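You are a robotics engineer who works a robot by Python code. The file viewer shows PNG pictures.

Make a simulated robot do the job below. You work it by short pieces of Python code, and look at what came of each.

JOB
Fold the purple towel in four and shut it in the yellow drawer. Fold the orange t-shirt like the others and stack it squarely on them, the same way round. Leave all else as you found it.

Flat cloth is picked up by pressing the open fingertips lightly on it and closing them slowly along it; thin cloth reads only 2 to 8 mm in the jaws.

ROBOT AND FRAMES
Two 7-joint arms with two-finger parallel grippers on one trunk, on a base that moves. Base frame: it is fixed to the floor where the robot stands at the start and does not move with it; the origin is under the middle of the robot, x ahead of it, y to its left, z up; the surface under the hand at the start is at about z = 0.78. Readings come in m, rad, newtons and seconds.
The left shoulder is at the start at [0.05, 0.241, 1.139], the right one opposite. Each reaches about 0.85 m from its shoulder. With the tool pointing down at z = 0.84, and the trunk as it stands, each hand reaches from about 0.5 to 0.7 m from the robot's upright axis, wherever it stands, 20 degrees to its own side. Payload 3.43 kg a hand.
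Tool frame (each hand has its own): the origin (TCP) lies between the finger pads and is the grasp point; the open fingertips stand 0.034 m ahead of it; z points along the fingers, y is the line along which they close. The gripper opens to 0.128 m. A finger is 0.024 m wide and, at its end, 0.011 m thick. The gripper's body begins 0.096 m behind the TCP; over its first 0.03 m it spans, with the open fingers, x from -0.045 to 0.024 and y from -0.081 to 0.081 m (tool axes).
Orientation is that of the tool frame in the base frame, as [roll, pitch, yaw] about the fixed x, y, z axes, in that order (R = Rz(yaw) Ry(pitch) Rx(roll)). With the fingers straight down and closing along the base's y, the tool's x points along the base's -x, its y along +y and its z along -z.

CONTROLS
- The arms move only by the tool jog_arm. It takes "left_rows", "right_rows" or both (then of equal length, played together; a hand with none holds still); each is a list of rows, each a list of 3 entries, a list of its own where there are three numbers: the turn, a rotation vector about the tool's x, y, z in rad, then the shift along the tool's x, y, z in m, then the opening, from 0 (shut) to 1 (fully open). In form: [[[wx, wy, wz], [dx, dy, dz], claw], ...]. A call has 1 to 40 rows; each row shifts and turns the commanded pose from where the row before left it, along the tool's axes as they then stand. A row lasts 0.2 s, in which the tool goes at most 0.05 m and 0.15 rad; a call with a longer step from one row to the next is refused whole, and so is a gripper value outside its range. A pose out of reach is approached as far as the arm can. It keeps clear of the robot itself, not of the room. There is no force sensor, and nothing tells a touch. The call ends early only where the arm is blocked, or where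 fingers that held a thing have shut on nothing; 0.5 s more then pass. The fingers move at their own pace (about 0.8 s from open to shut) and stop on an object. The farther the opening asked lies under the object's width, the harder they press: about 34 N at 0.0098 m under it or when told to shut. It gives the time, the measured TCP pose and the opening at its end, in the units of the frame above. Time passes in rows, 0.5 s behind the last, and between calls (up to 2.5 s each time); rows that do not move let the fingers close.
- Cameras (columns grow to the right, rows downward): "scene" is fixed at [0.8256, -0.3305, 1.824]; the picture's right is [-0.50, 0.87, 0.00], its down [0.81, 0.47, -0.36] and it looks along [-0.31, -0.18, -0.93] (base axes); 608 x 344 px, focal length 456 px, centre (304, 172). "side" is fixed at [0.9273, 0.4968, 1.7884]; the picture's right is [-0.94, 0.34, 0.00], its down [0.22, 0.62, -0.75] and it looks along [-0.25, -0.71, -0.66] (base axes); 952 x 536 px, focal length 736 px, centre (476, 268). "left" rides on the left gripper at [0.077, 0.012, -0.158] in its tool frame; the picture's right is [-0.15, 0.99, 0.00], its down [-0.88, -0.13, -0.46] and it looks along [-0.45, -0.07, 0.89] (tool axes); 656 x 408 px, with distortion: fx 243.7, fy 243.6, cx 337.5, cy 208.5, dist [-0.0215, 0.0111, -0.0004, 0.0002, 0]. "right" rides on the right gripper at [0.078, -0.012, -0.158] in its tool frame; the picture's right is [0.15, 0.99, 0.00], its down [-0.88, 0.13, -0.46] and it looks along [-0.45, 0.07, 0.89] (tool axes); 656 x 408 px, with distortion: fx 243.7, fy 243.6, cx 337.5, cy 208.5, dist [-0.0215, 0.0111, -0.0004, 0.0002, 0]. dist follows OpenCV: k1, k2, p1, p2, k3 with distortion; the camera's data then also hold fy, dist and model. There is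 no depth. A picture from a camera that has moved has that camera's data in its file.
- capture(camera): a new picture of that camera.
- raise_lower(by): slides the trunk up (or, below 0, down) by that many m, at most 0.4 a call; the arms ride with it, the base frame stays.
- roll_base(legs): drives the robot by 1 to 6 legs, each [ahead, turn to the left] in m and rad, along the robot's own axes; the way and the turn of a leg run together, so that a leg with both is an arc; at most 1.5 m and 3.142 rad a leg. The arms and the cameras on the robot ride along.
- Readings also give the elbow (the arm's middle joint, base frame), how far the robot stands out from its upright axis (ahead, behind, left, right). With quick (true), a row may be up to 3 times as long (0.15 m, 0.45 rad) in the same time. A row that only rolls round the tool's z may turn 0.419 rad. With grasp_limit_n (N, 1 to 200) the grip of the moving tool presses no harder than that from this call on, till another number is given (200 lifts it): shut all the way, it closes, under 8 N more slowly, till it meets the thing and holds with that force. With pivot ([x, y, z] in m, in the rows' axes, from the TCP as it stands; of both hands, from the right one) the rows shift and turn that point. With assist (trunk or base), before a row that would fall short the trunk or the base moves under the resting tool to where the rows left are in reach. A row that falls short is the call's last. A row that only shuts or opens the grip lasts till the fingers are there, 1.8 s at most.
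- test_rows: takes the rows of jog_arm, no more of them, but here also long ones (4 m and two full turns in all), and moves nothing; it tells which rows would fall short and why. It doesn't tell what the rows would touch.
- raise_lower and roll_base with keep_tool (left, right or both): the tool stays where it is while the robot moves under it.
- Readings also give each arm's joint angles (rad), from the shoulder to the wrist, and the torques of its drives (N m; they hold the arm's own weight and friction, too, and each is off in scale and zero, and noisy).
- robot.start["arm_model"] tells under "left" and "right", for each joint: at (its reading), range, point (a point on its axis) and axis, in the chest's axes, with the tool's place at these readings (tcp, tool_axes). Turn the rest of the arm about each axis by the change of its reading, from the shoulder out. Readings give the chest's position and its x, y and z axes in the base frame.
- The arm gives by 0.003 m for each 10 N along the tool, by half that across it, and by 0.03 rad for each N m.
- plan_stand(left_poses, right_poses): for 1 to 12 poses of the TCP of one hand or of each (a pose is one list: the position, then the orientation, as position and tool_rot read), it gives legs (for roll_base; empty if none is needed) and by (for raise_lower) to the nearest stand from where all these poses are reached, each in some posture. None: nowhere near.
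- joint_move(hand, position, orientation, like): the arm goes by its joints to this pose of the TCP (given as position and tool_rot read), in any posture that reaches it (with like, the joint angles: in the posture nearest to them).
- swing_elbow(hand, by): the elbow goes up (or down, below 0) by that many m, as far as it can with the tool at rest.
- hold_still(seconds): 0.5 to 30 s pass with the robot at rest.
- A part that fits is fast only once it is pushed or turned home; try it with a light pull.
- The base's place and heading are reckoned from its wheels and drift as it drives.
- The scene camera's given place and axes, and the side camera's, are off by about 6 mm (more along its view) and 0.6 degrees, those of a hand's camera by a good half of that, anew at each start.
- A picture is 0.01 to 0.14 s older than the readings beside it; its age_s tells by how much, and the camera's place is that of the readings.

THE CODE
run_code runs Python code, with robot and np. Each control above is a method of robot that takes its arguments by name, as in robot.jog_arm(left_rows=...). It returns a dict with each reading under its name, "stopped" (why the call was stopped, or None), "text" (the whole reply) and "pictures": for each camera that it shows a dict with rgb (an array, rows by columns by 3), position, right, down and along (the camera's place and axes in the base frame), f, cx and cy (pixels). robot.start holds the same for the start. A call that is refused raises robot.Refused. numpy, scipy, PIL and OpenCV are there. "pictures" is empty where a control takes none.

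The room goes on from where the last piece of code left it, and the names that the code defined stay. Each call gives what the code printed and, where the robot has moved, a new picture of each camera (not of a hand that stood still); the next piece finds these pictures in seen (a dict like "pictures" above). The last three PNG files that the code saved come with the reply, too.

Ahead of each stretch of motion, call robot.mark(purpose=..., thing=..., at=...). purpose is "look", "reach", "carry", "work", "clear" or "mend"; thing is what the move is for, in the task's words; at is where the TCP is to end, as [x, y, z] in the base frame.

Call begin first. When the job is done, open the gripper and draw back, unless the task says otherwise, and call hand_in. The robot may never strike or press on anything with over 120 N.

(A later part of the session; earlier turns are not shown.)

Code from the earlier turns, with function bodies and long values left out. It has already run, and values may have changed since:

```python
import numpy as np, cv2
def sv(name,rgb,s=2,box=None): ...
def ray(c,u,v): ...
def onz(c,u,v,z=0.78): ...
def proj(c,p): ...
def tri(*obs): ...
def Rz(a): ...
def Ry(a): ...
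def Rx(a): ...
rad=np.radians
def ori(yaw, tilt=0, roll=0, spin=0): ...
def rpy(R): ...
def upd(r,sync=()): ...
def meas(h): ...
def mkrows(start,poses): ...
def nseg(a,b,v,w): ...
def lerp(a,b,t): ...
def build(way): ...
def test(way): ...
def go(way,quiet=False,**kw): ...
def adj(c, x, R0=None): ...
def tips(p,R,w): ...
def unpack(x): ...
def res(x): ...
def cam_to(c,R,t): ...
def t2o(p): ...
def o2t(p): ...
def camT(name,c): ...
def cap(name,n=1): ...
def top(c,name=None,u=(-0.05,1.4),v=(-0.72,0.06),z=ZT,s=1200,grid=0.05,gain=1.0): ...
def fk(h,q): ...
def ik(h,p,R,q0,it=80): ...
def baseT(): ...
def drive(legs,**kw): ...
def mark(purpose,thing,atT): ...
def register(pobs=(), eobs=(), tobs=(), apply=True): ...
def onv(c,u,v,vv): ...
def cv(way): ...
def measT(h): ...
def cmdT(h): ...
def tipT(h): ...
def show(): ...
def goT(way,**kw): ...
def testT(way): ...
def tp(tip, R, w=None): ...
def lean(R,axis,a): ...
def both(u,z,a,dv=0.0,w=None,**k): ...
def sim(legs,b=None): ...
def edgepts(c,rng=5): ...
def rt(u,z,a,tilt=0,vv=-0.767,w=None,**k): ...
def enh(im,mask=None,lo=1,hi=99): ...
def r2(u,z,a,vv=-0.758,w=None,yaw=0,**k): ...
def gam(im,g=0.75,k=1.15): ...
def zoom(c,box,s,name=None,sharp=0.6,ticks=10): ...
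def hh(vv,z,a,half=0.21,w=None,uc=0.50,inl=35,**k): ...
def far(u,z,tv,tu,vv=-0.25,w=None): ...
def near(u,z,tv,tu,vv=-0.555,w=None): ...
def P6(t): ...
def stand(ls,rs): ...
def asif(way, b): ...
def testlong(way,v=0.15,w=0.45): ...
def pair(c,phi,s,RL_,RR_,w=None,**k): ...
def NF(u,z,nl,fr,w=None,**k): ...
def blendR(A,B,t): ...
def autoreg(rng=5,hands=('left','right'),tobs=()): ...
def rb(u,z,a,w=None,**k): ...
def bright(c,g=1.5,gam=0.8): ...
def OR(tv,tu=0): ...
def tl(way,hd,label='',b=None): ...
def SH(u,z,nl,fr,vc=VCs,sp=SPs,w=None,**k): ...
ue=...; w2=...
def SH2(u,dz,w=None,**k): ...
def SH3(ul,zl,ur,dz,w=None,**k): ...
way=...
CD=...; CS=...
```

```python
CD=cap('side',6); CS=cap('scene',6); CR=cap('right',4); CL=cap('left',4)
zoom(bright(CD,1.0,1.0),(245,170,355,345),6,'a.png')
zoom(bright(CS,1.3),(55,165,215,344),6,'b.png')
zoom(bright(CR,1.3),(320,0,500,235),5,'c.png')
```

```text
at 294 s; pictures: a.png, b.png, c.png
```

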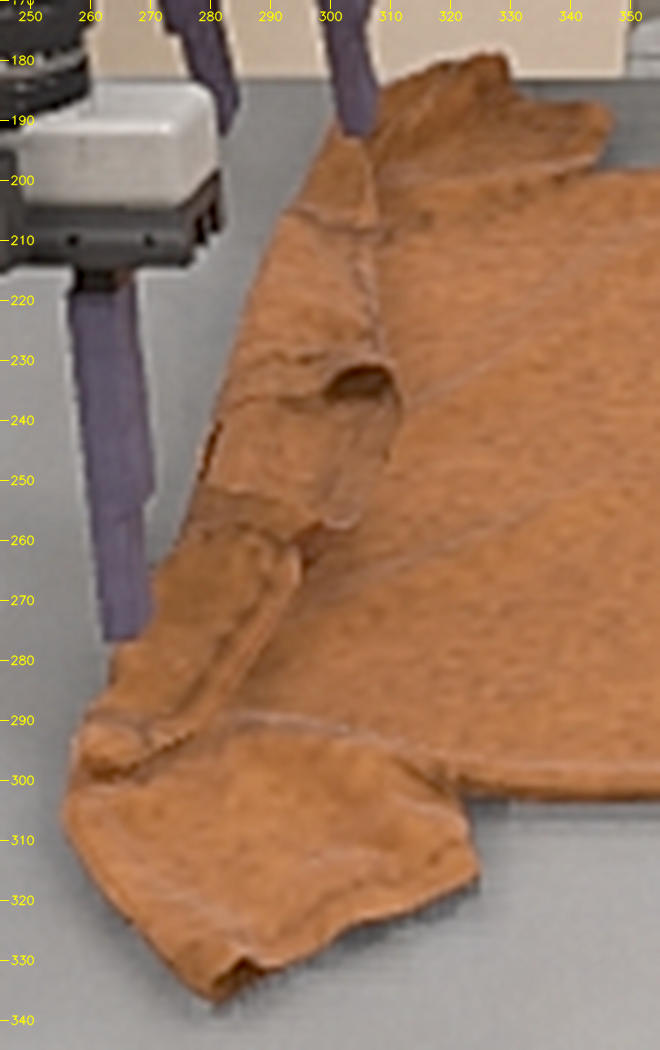

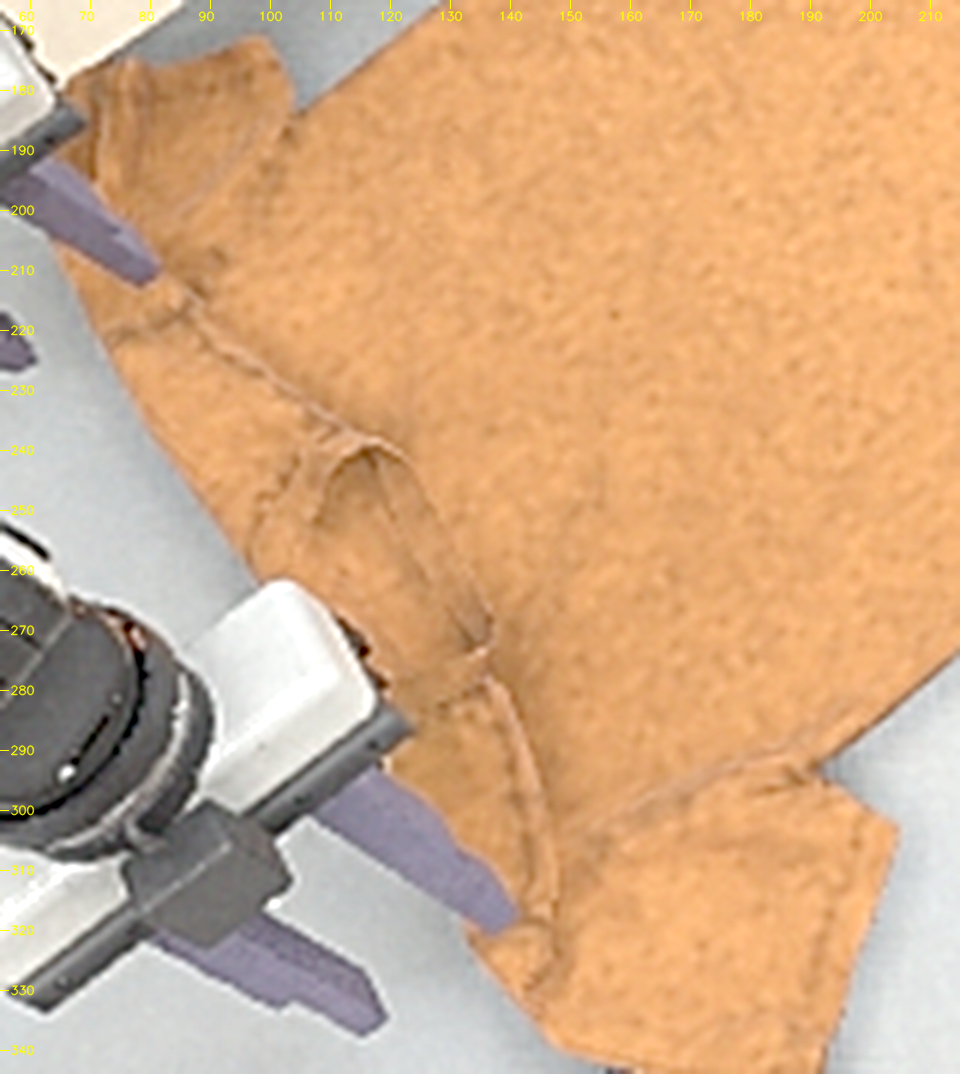

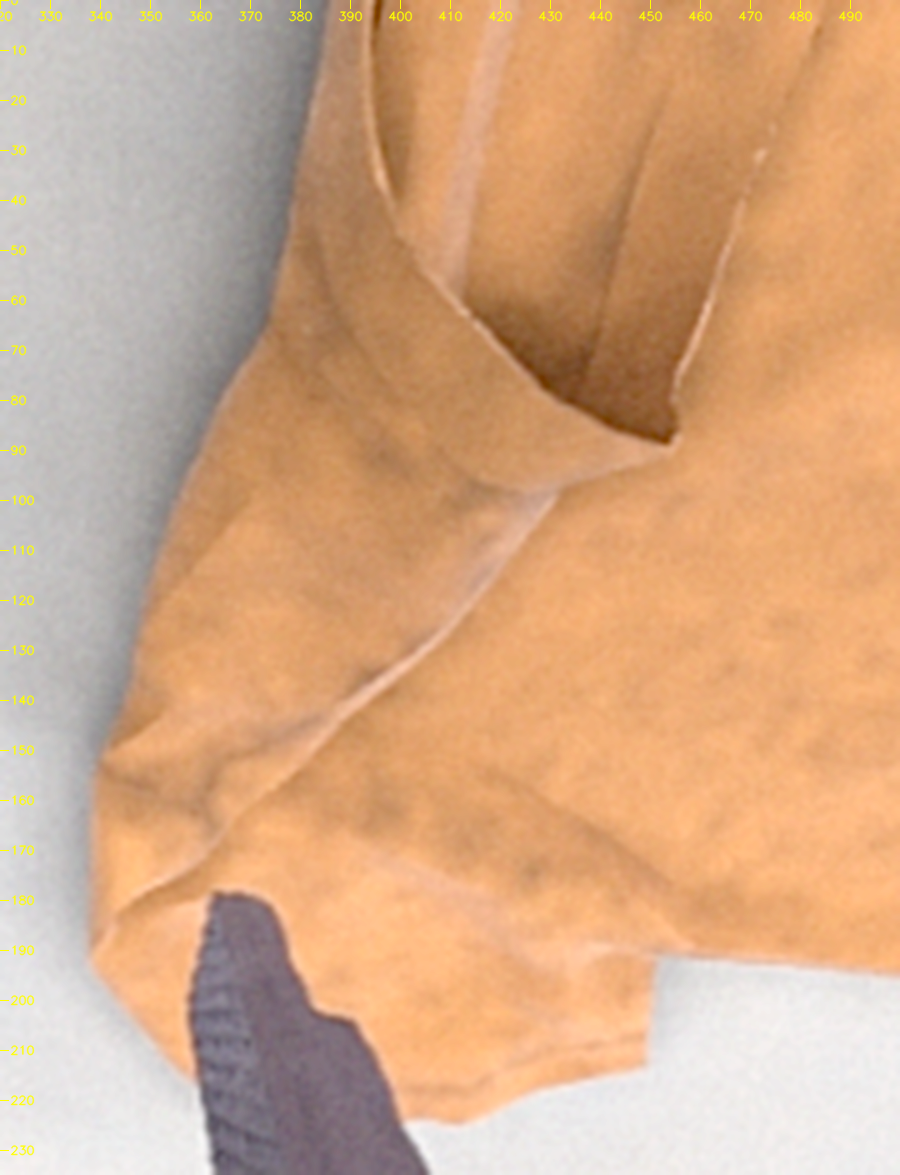

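```python
print('far tip',tri((CR,455,89),(CS,136,273),(CD,303,258)))
print('near tip',tri((CS,118,238),(CD,308,231)))
print('band mid',tri((CS,130,255),(CD,310,245)))
print('far seam root',tri((CR,431,98),(CS,136,278),(CD,295,262)))
print('far sleeve tip',tri((CR,412,225),(CD,281,337)))
print('far sleeve low',tri((CR,449,213),(CD,325,317),(CS,204,303)))
print('near sleeve tip',tri((CL,362,30),(CD,328,179)))
print('near sleeve low',tri((CL,441,66),(CD,346,187),(CS,98,171)))
top(bright(CL,1.2),'a.png',u=(0.58,0.82),v=(-0.70,-0.45),z=0.787,s=3600,grid=0.02)
```

```text
far tip (array([ 0.6878, -0.3412,  0.814 ]), [0.001546415131959047, 0.006423340917474076, 0.006201654285780503])
near tip (array([ 0.6869, -0.4386,  0.8063]), [0.002935247811220144, 0.0029352478112203402])
band mid (array([ 0.6804, -0.3888,  0.8072]), [0.003609100524589629, 0.0036091005245895143])
far seam root (array([ 0.6991, -0.3321,  0.8108]), [0.0022031877464957837, 0.0030760967572788884, 0.002697298567987849])
far sleeve tip (array([ 0.6698, -0.1536,  0.7864]), [0.02359964270624806, 0.02359964270624781])
far sleeve low (array([ 0.6171, -0.1971,  0.7895]), [0.002490982240327468, 0.003079525135989336, 0.003224704543521704])
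near sleeve tip (array([ 0.6918, -0.6558,  0.7904]), [0.009140975004234232, 0.009140975004234258])
near sleeve low (array([ 0.6354, -0.6182,  0.7952]), [0.0019490742916849948, 0.0017756062062462303, 0.0007924809069990742])
at 294 s; pictures: a.png
```

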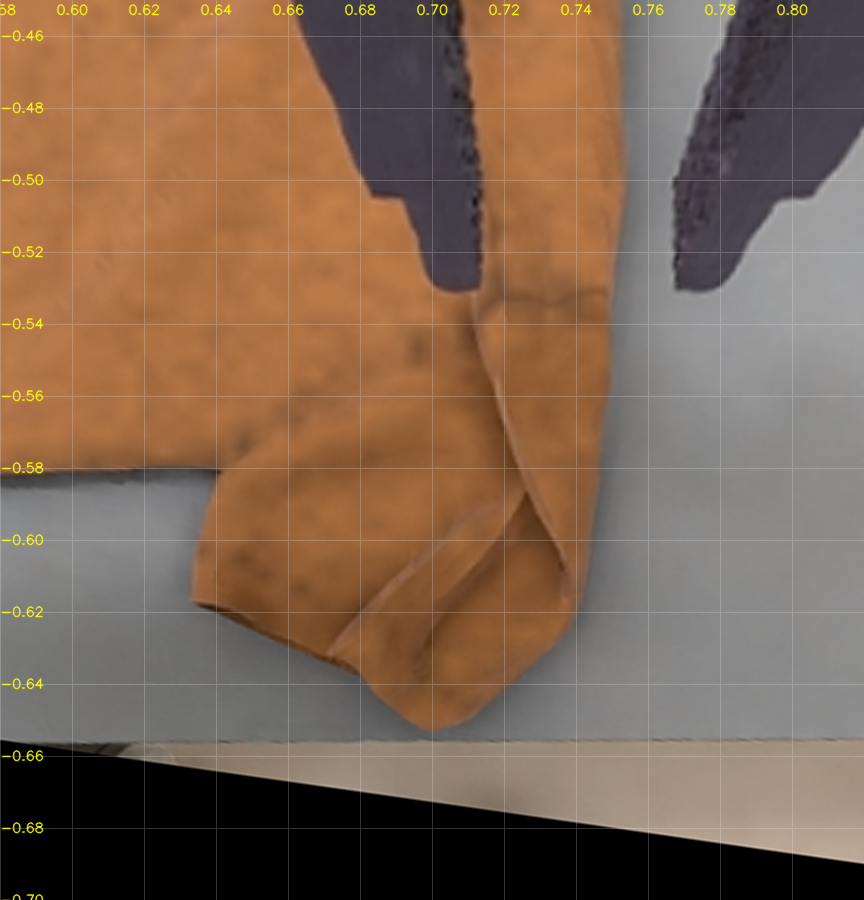

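```python
RO=ori(181)
way=[dict(right=tp([0.70,-0.35,0.86],ori(140,8),0.10),left=tp([0.55,-0.56,0.87],ori(45),0.04),v=0.048,w=0.148),
     dict(right=tp([0.655,-0.392,0.83],RO,0.122),left=tp([0.40,-0.575,0.85],ori(3),0.032),v=0.048,w=0.148),
     dict(right=tp([0.655,-0.392,0.7895],RO,0.122),v=0.02),
     dict(right=tp([0.655,-0.392,0.7895],RO,0.122),n=1),
     dict(right=tp([0.845,-0.388,0.7895],RO,0.122),v=0.02),
     dict(right=tp([0.85,-0.40,0.85],RO,0.10),v=0.03)]
if testT(way):
    mark('mend','orange t-shirt',[0.85,-0.39,0.88])
    goT(way)
    CD=cap('side',2); CS=cap('scene',2); CL=cap('left',2); CR=cap('right',2)
    top(CS,'a.png',u=(0.25,0.95),v=(-0.70,-0.10),z=0.785,s=1400,grid=0.05)
    top(CD,'b.png',u=(0.25,0.95),v=(-0.70,-0.10),z=0.785,s=1400,grid=0.05)
```

```text
29 rows; every row is in reach
left tip [ 0.3996 -0.5755  0.8499] err [-0.3 -0.5 -0.1] rot 0.005 w 0.0333 q [ 1.59  0.86 -1.68  2.36  1.52 -1.5   0.2 ] elb [ 0.1  -0.55  1.14]
right tip [ 0.8497 -0.4     0.8501] err [-0.1  0.   0.1] rot 0.005 w 0.1003 q [ 1.63  0.56 -1.76  1.18  1.68 -1.45 -1.2 ] elb [ 0.95 -0.68  1.15]
t 300.6 chest z 1.1412
at 301 s; pictures: scene, right, left, side, a.png, b.png
```

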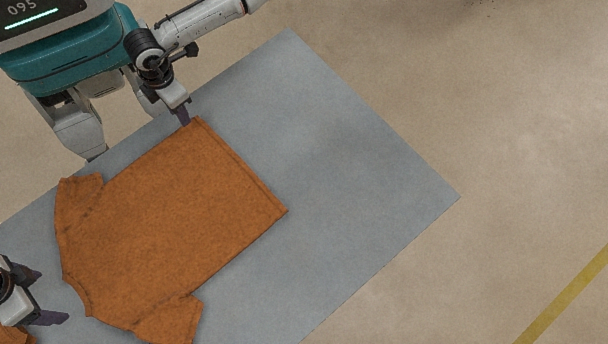

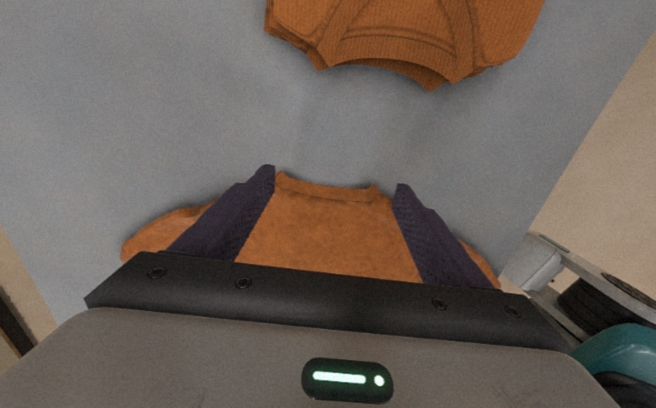

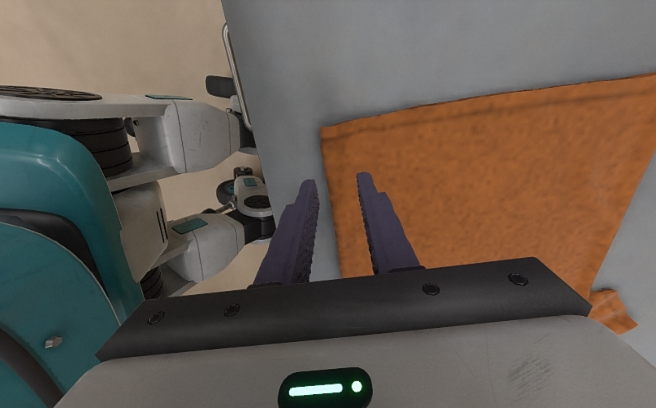

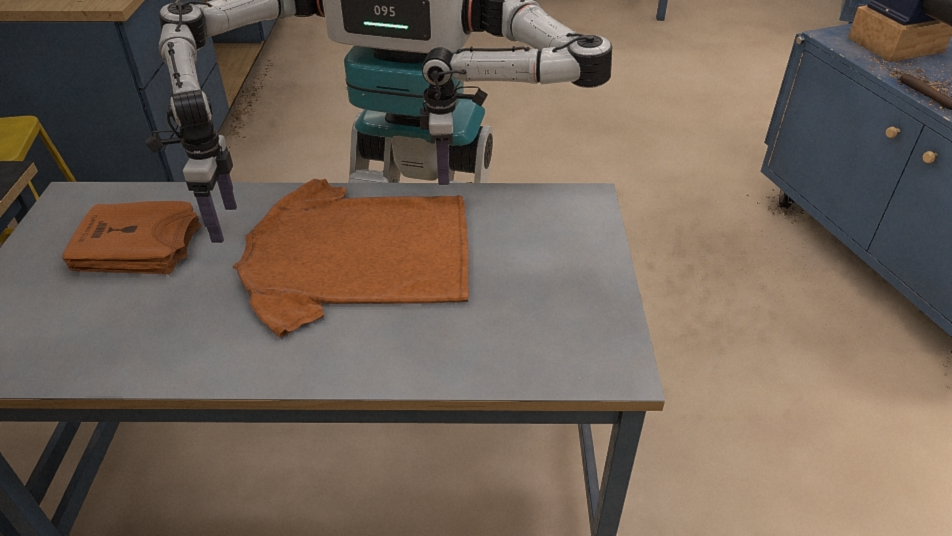

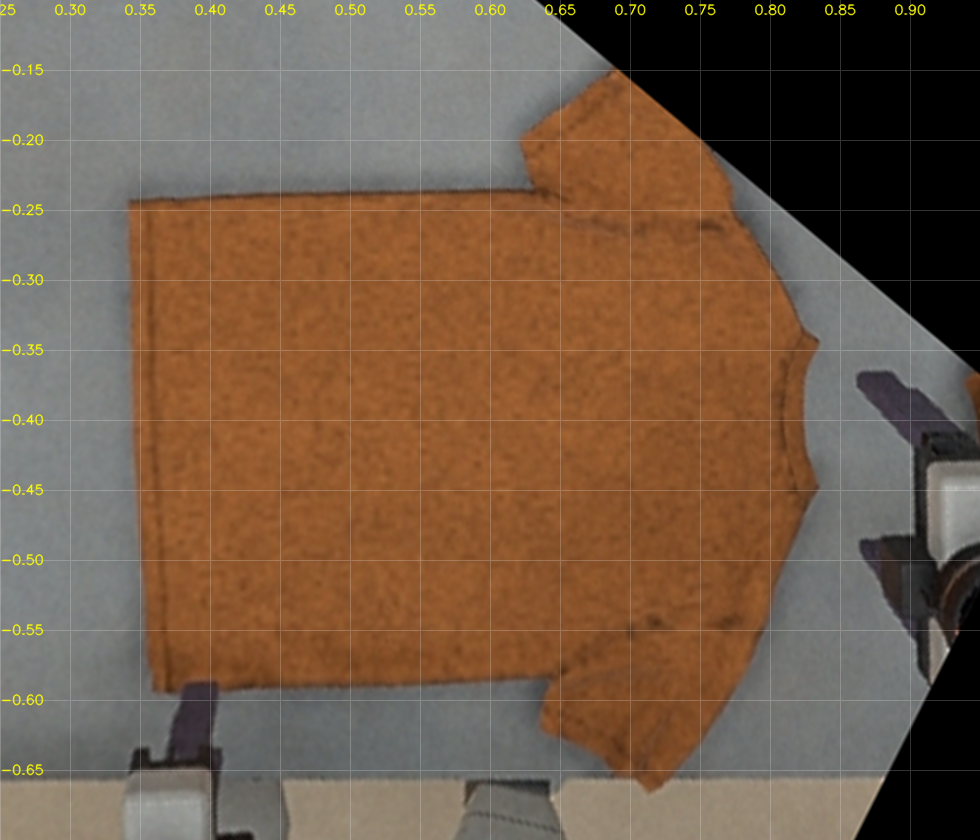

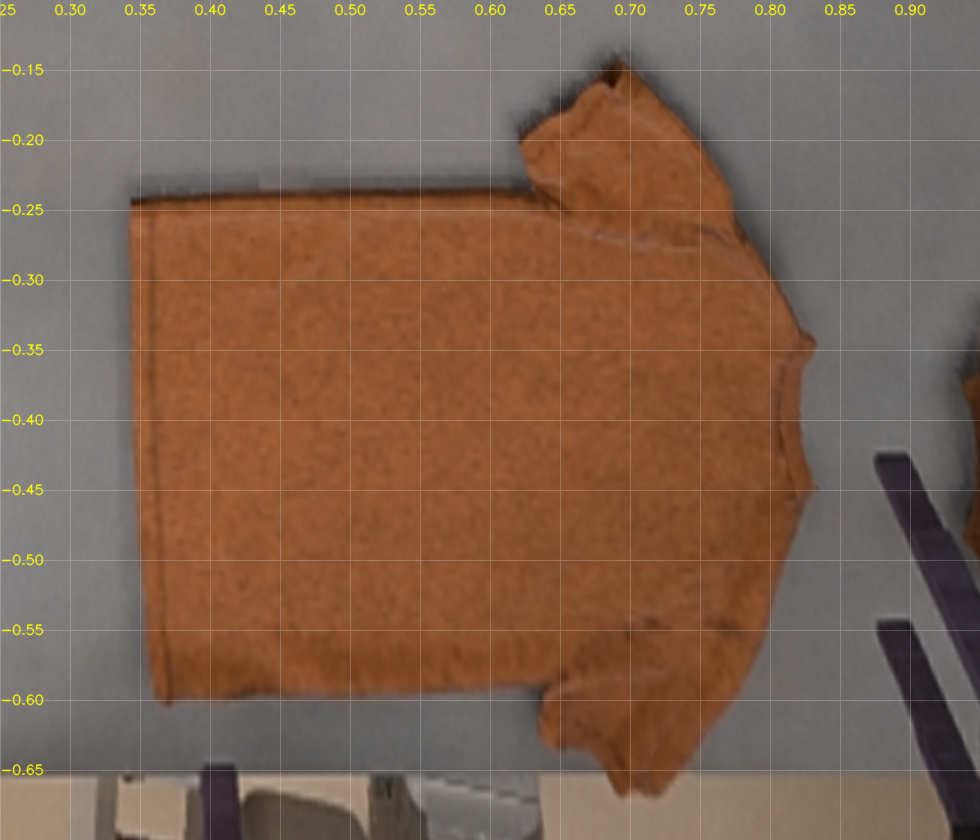

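```python
AX=2.6; O_S=np.array([0.351,-0.420]); a_S=np.array([np.cos(rad(AX)),np.sin(rad(AX))]); n_S=np.array([-a_S[1],a_S[0]])
def Sp(s,l,z): 
    p=O_S+s*a_S+l*n_S; return [p[0],p[1],z]
def toS(u,v): 
    d=np.array([u,v])-O_S; return np.round([d@a_S,d@n_S],4)
ax3=[a_S[0],a_S[1],0]
def LO(th): return lean(ori(AX),ax3,th)
def ROr(th): return lean(ori(180+AX),ax3,th)
def FW(sl,ll,zl,tl_,sr,lr,zr,tr_,wl=None,wr=None,**k):
    d=dict(left=tp(Sp(sl,ll,zl),LO(tl_),wl),right=tp(Sp(sr,lr,zr),ROr(tr_),wr)); d.update(k); return d
sl,sr=0.017,0.352
hover=[dict(right=tp([0.78,-0.55,0.865],ROr(0),0.06),v=0.045),FW(sl,-0.153,0.815,0,sr,-0.222,0.825,0,0.03,0.04,v=0.04)]
down=[FW(sl,-0.153,0.7805,0,sr,-0.222,0.7805,0,0.03,0.04,v=0.012)]
fold=[FW(sl,-0.138,0.7805,0,sr,-0.202,0.7805,0,n=1),
      FW(sl,-0.115,0.815,-3,sr,-0.165,0.84,-3,v=0.03),FW(sl,-0.085,0.837,-10,sr,-0.11,0.883,-10,v=0.03),FW(sl,-0.060,0.851,-20,sr,-0.055,0.908,-20,v=0.03),
      FW(sl,-0.058,0.827,-32,sr,-0.022,0.855,-30,v=0.03),FW(sl,-0.066,0.803,-40,sr,-0.004,0.805,-38,v=0.02)]
testlong([dict(d) for d in hover+down+fold])
if testT(hover):
    mark('reach','orange t-shirt',Sp(sr,-0.222,0.815))
    goT(hover)
    CL=cap('left',3); CR=cap('right',3)
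    top(bright(CL,1.2),'a.png',u=(0.32,0.52),v=(-0.68,-0.48),z=0.785,s=4000,grid=0.02)
    top(bright(CR,1.3),'b.png',u=(0.60,0.84),v=(-0.70,-0.48),z=0.785,s=4000,grid=0.02)
```

```text
[2, 3, 4, 5, 6, 7, 8, 9, 10] right hand would fall short: row 9, 10 (row 9: joint 6 at its end (1 is at the shoulder); short by 0.016 m and 0.035 rad; no clear posture reaches the last pose from here; it does with the base 0.2 m ahead and 0.0 to the left; with assist the robot looks for a place from which the rows are in reach)
7 rows; every row is in reach
left tip [ 0.3744 -0.5726  0.8146] err [-0.5 -0.4 -0.4] rot 0.005 w 0.0303 q [ 1.52  0.96 -1.74  2.37  1.4  -1.45  0.12] elb [ 0.08 -0.57  1.12]
right tip [ 0.712  -0.6257  0.8253] err [-0.8 -0.1  0.3] rot 0.005 w 0.0403 q [ 1.68  0.75 -1.85  2.26  1.5  -1.36 -0.33] elb [ 0.99 -0.73  1.16]
t 302.5 chest z 1.138
at 302 s; pictures: scene, right, left, side, a.png, b.png
```

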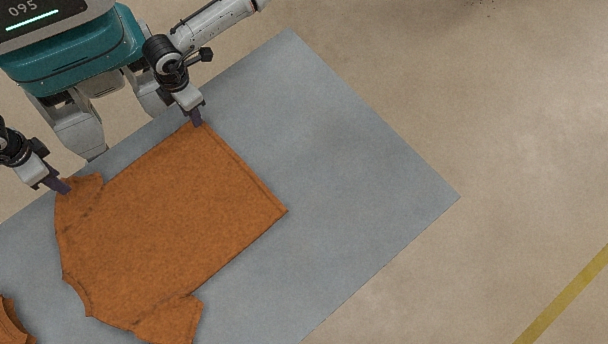

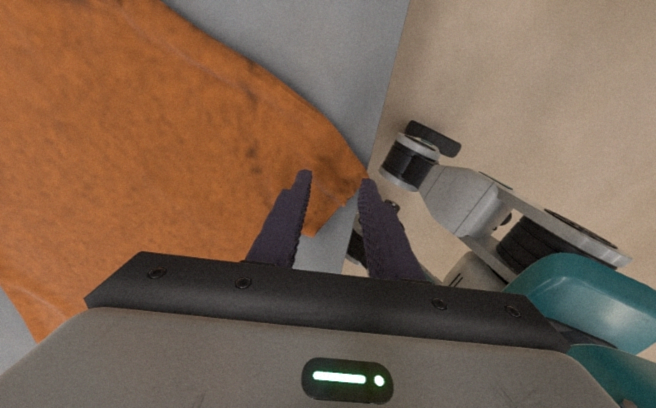

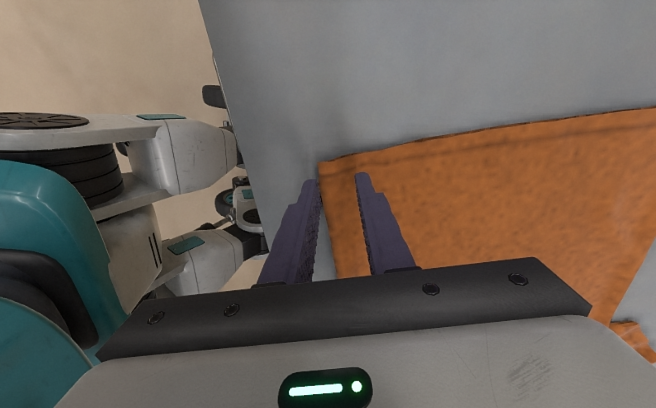

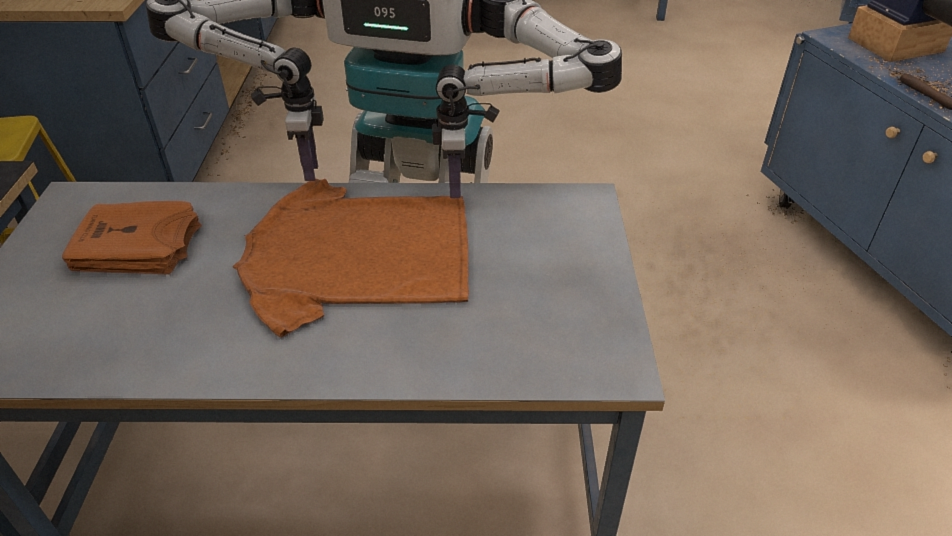

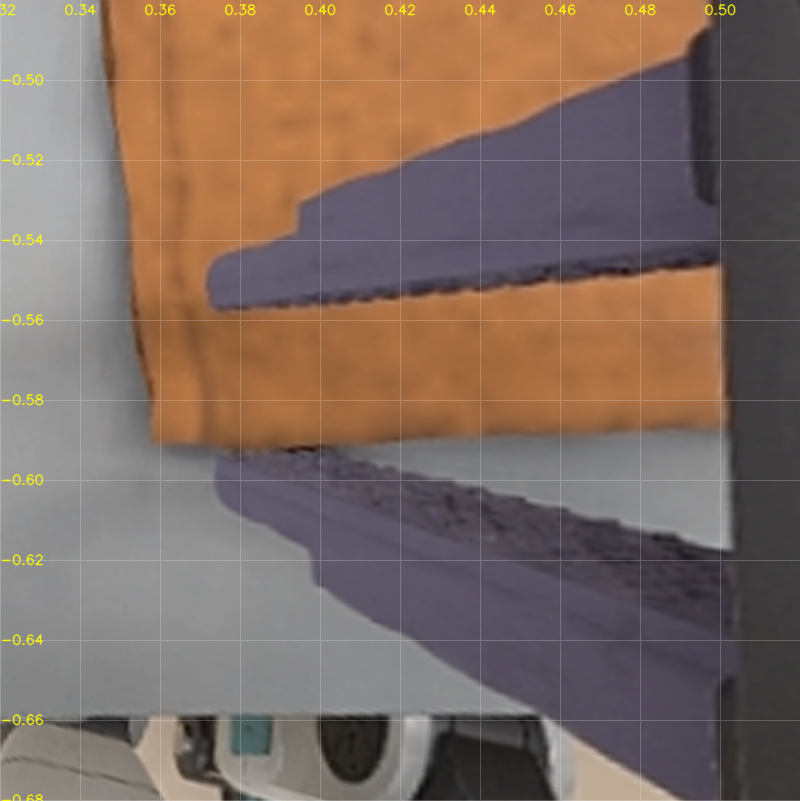

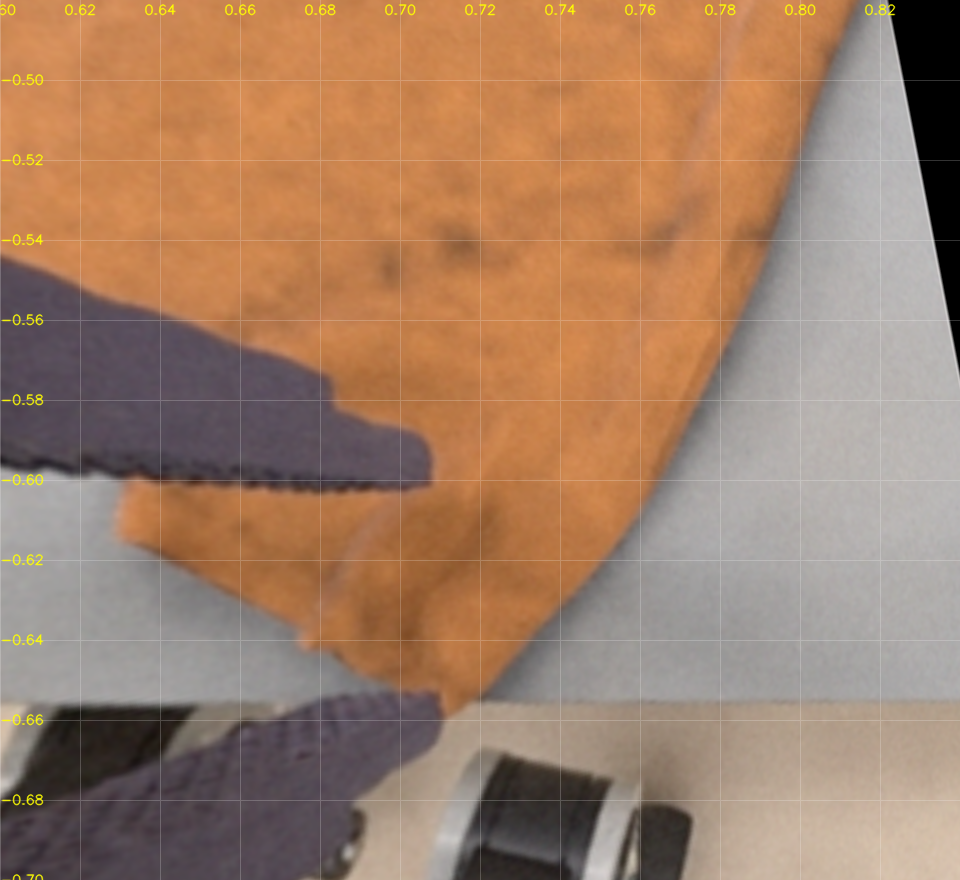

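```python
down=[FW(sl,-0.150,0.792,0,sr,-0.222,0.795,0,0.03,0.04,v=0.02),FW(sl,-0.150,0.7805,0,sr,-0.222,0.7805,0,0.03,0.04,v=0.008),FW(sl,-0.150,0.7805,0,sr,-0.222,0.7805,0,0.03,0.04,n=1)]
close=[FW(sl,-0.137,0.7805,0,sr,-0.204,0.7805,0,0.0,0.0,n=5),FW(sl,-0.137,0.7805,0,sr,-0.204,0.7805,0,0.0,0.0,n=1)]
if testT(down+close):
    goT(down+close)
    CD=cap('side',2); CS=cap('scene',2)
    top(CD,'a.png',u=(0.25,0.95),v=(-0.70,-0.10),z=0.785,s=1400,grid=0.05)
```

```text
11 rows; every row is in reach
left tip [ 0.3745 -0.5575  0.7823] err [ 0.3 -1.4  1.8] rot 0.006 w 0.0041 q [ 1.46  0.95 -1.8   2.29  1.32 -1.38  0.07] elb [ 0.08 -0.57  1.11]
right tip [ 0.7108 -0.6085  0.7826] err [-1.  -0.6  2.1] rot 0.003 w 0.0041 q [ 1.58  0.7  -1.9   2.15  1.4  -1.3  -0.36] elb [ 0.98 -0.72  1.13]
t 304.8 chest z 1.1401
at 305 s; pictures: scene, right, left, side, a.png
```

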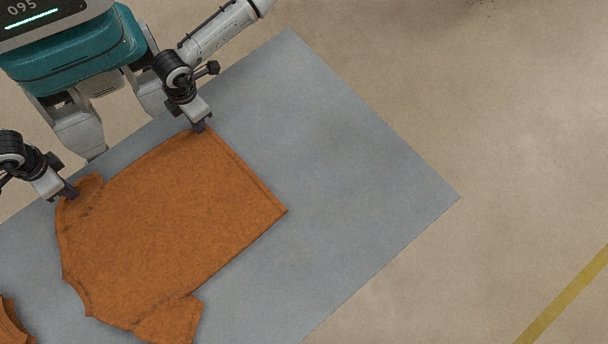

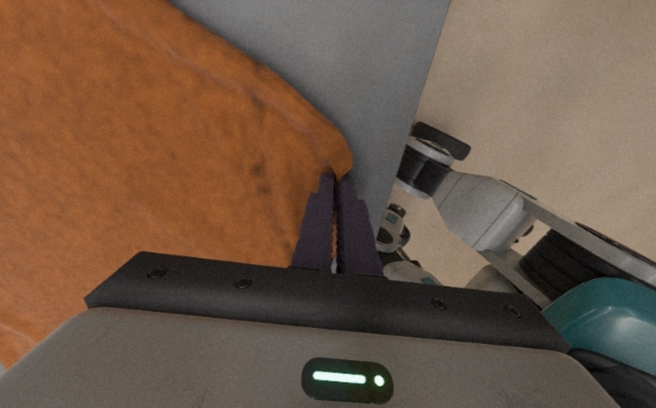

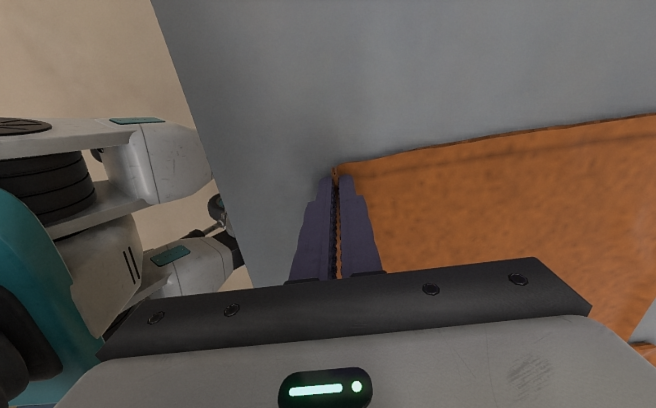

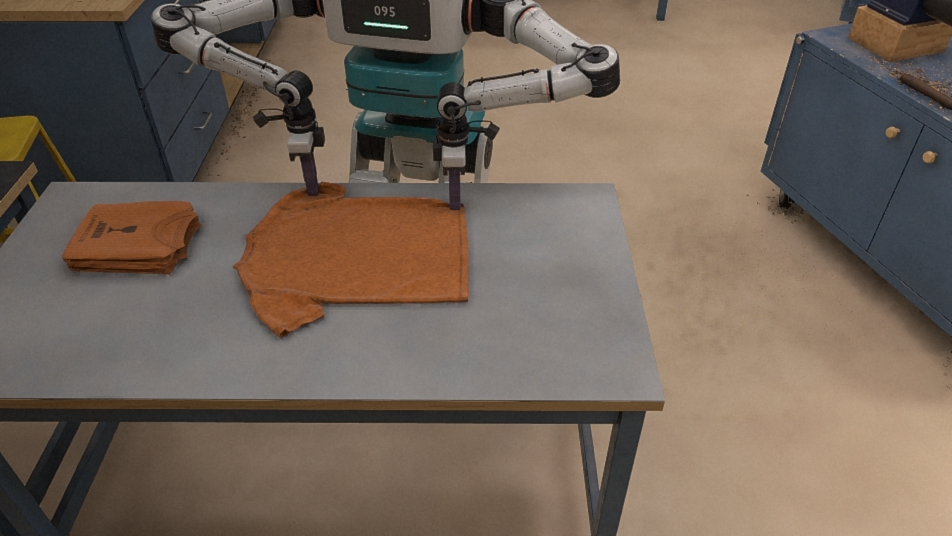

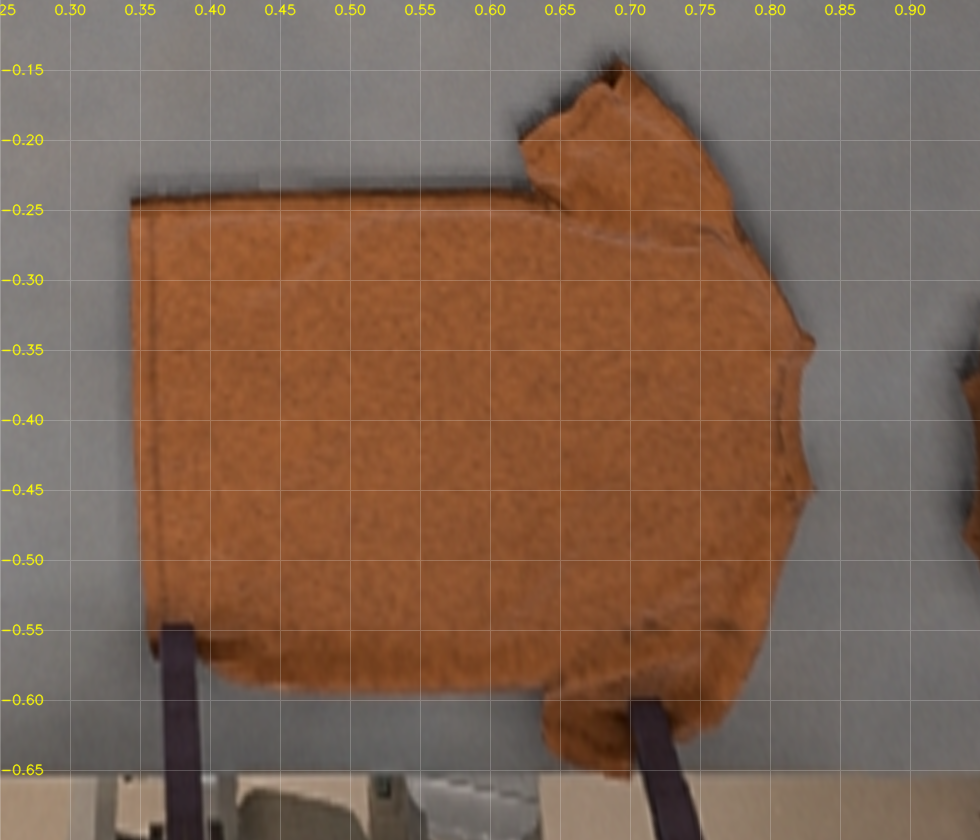

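```python
f1=[FW(sl-0.001,-0.120,0.815,-3,sr,-0.170,0.84,-3,v=0.025),FW(sl-0.002,-0.088,0.840,-10,sr,-0.115,0.883,-8,v=0.03),FW(sl-0.002,-0.058,0.855,-20,sr,-0.058,0.910,-14,v=0.03)]
if testT(f1):
    mark('work','orange t-shirt',Sp(sr,-0.004,0.835))
    goT(f1)
    CD=cap('side',2); CS=cap('scene',2)
    top(CS,'a.png',u=(0.25,0.95),v=(-0.70,-0.10),z=0.785,s=1400,grid=0.05)
    zoom(CD,(225,120,495,345),4,'b.png',ticks=20)
```

```text
9 rows; every row is in reach
left tip [ 0.3686 -0.4774  0.8553] err [-0.1 -0.2  0.4] rot 0.004 w 0.0041 q [ 1.56  0.83 -1.65  1.68  1.86 -1.64 -0.46] elb [ 0.11 -0.55  1.13]
right tip [ 0.7042 -0.462   0.9105] err [-0.9 -0.1  0.5] rot 0.004 w 0.0041 q [ 1.72  0.29 -1.71  1.22  1.89 -1.72 -0.92] elb [ 0.88 -0.64  1.18]
t 307.1 chest z 1.1402
at 308 s; pictures: scene, right, left, side, a.png, b.png
```

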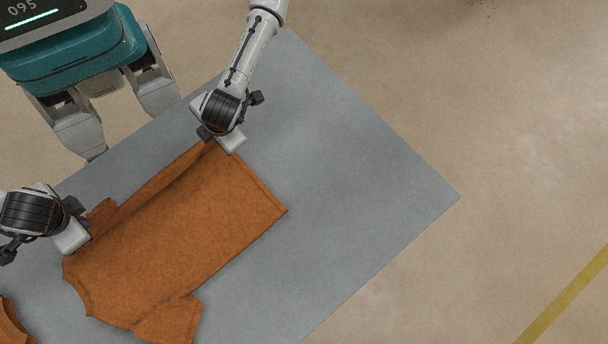

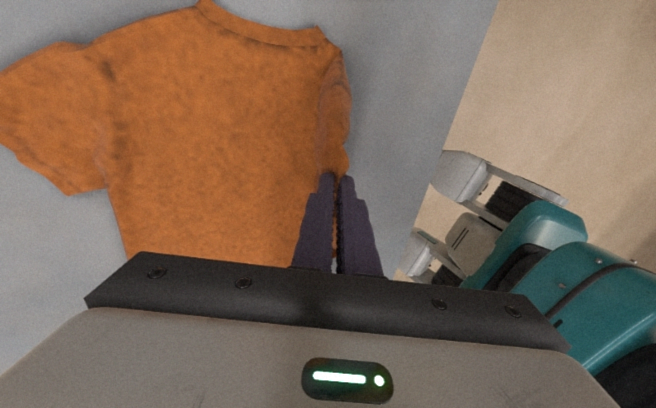

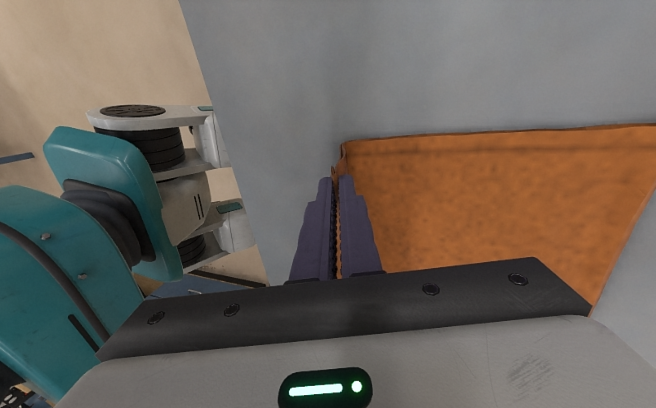

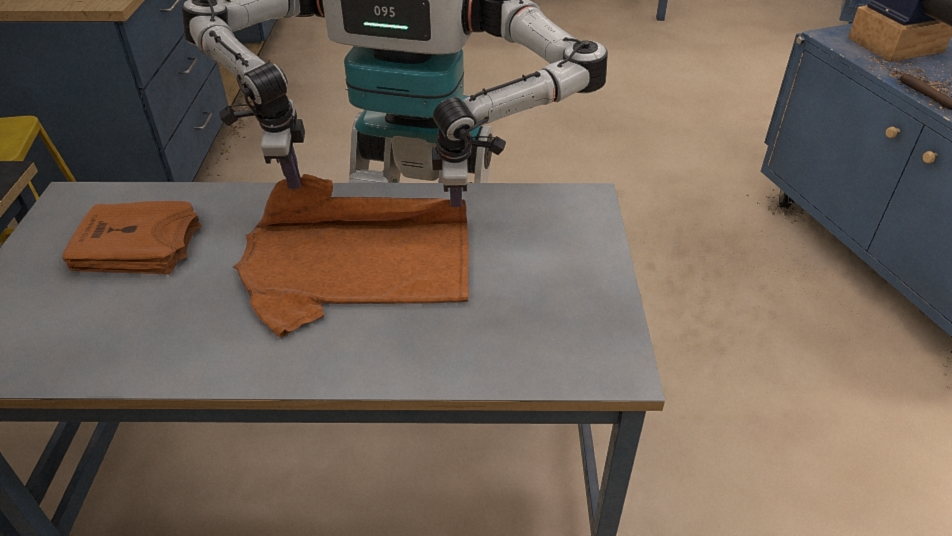

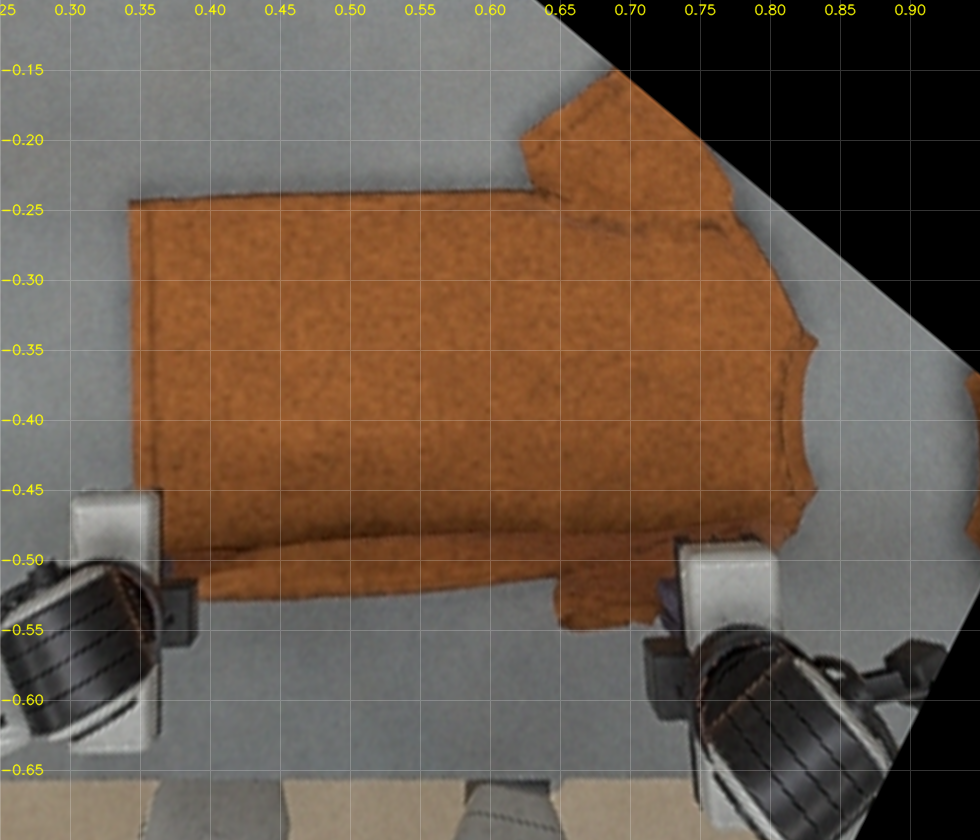

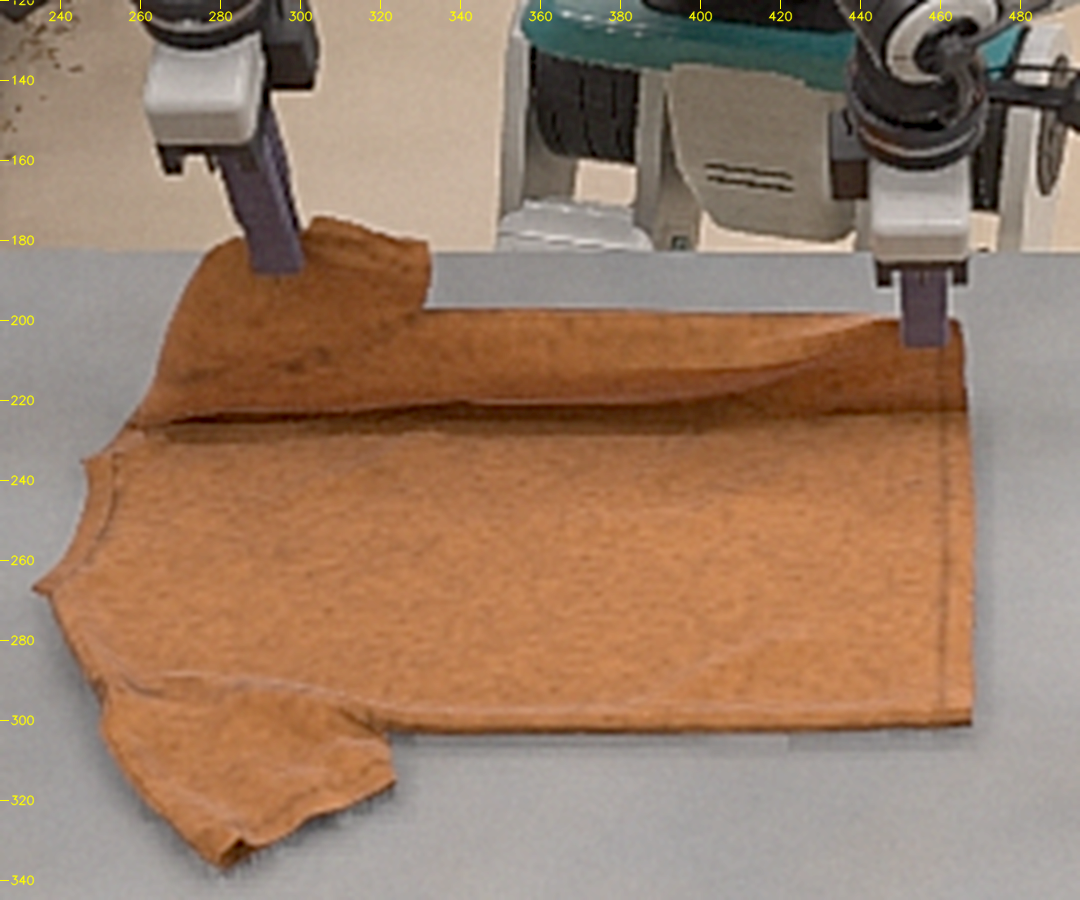

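```python
CD=cap('side',6); CS=cap('scene',6)
print(CS['position'],CD['position'])
def line2(vs,vd,zs=0.785):
    # apparent v on plane zs in the scene and side cameras -> true (v,z)
    a=np.array(CS['position'])[1:]; b=np.array(CD['position'])[1:]
    da=np.array([vs,zs])-a; db=np.array([vd,zs])-b
    t=np.linalg.solve(np.c_[da,-db],b-a); return np.round(a+t[0]*da,4)
top(CS,'a.png',u=(0.33,0.85),v=(-0.68,-0.40),z=0.785,s=2300,grid=0.02,gain=1.3)
top(CD,'b.png',u=(0.33,0.85),v=(-0.68,-0.40),z=0.785,s=2300,grid=0.02,gain=1.2)
```

```text
[0.5117 0.0088 1.8345] [0.3227 0.8114 1.7827]
at 308 s; pictures: a.png, b.png
```

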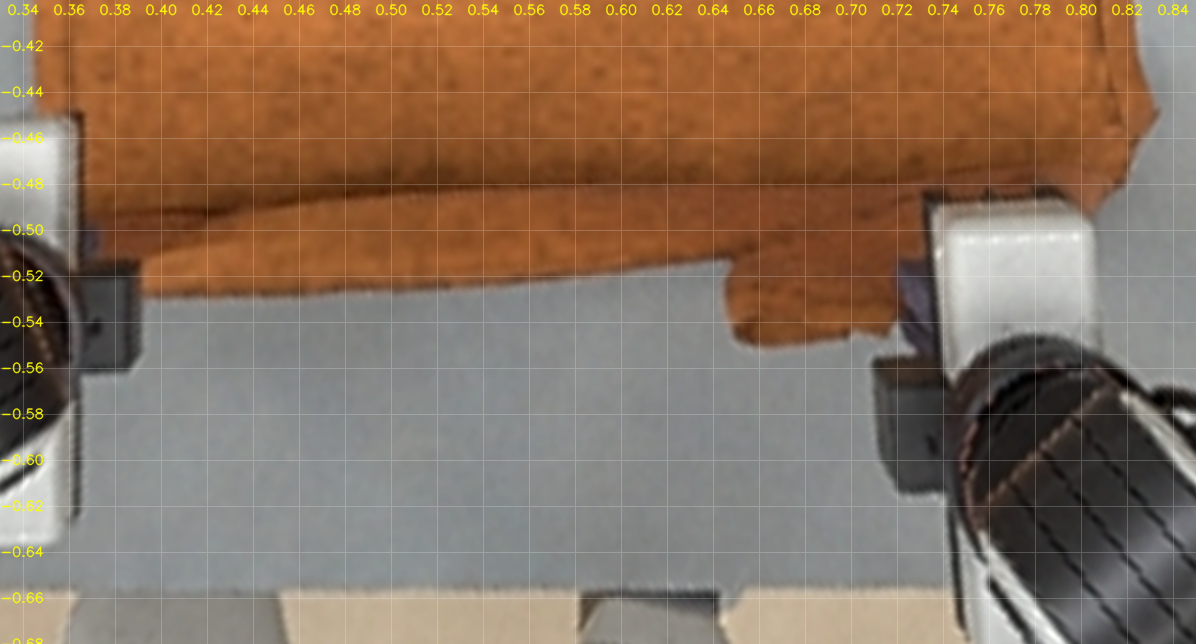

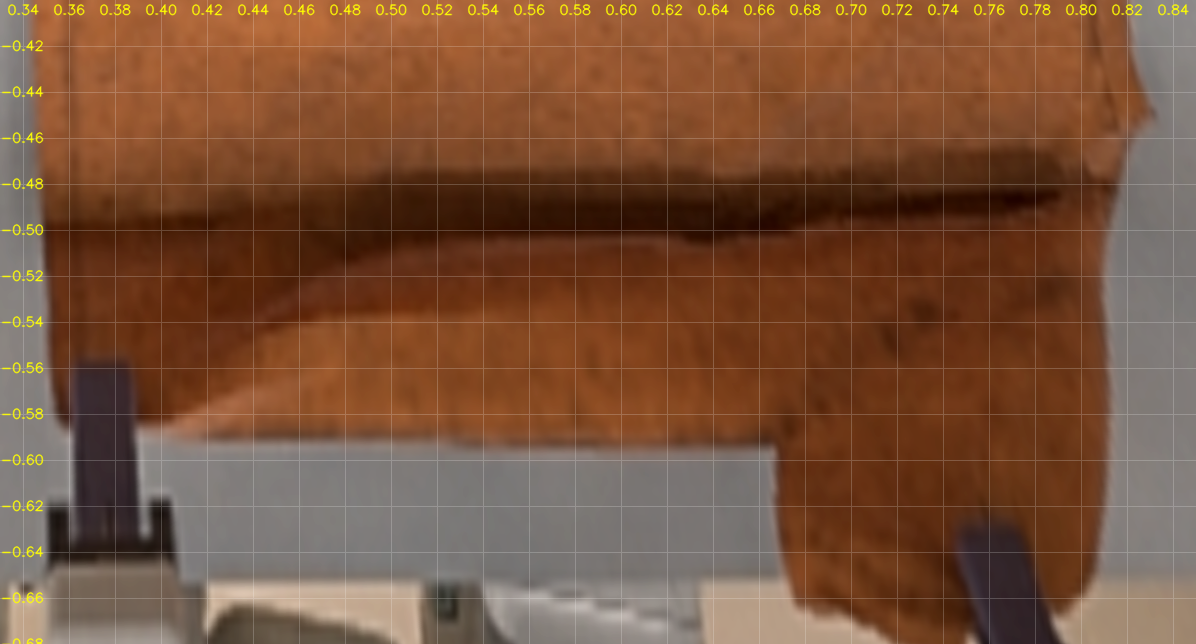

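```python
print('edge u.42',line2(-0.528,-0.590),'edge u.52',line2(-0.525,-0.592),'armpit',line2(-0.512,-0.594))
print('ridge u.52',line2(-0.481,-0.507),'ridge u.64',line2(-0.480,-0.507))
print('sleeve low',line2(-0.548,-0.665))
```

```text
edge u.42 [-0.4925  0.8544] edge u.52 [-0.4871  0.8596] armpit [-0.4674  0.8749]
ridge u.52 [-0.4668  0.8154] ridge u.64 [-0.4653  0.8166]
sleeve low [-0.4826  0.9082]
at 308 s; pictures: none, as the robot has not moved
```

```python
f2=[FW(sl-0.002,-0.046,0.838,-32,sr,-0.018,0.868,-19,v=0.025),FW(sl-0.002,-0.050,0.814,-40,sr,-0.001,0.825,-22,v=0.025),FW(sl-0.002,-0.058,0.804,-42,sr,-0.001,0.806,-22,v=0.015)]
if testT(f2):
    goT(f2)
    CD=cap('side',3); CS=cap('scene',3)
    top(CS,'a.png',u=(0.33,0.85),v=(-0.62,-0.30),z=0.795,s=2300,grid=0.02,gain=1.3)
    top(CD,'b.png',u=(0.33,0.85),v=(-0.62,-0.30),z=0.795,s=2300,grid=0.02,gain=1.2)
```

```text
7 rows; right hand would fall short: row 5 (row 5: joint 4 at its end (1 is at the shoulder); short by 0.01 m and 0.017 rad; no clear posture reaches the last pose from here; it does with the base 0.1 m ahead and 0.0 to the left; it does with the tool turned by [0.244, -0.07, 0.0] rad about the base axes; with assist the robot looks for a place from which the rows are in reach)
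at 308 s; pictures: scene, side
```

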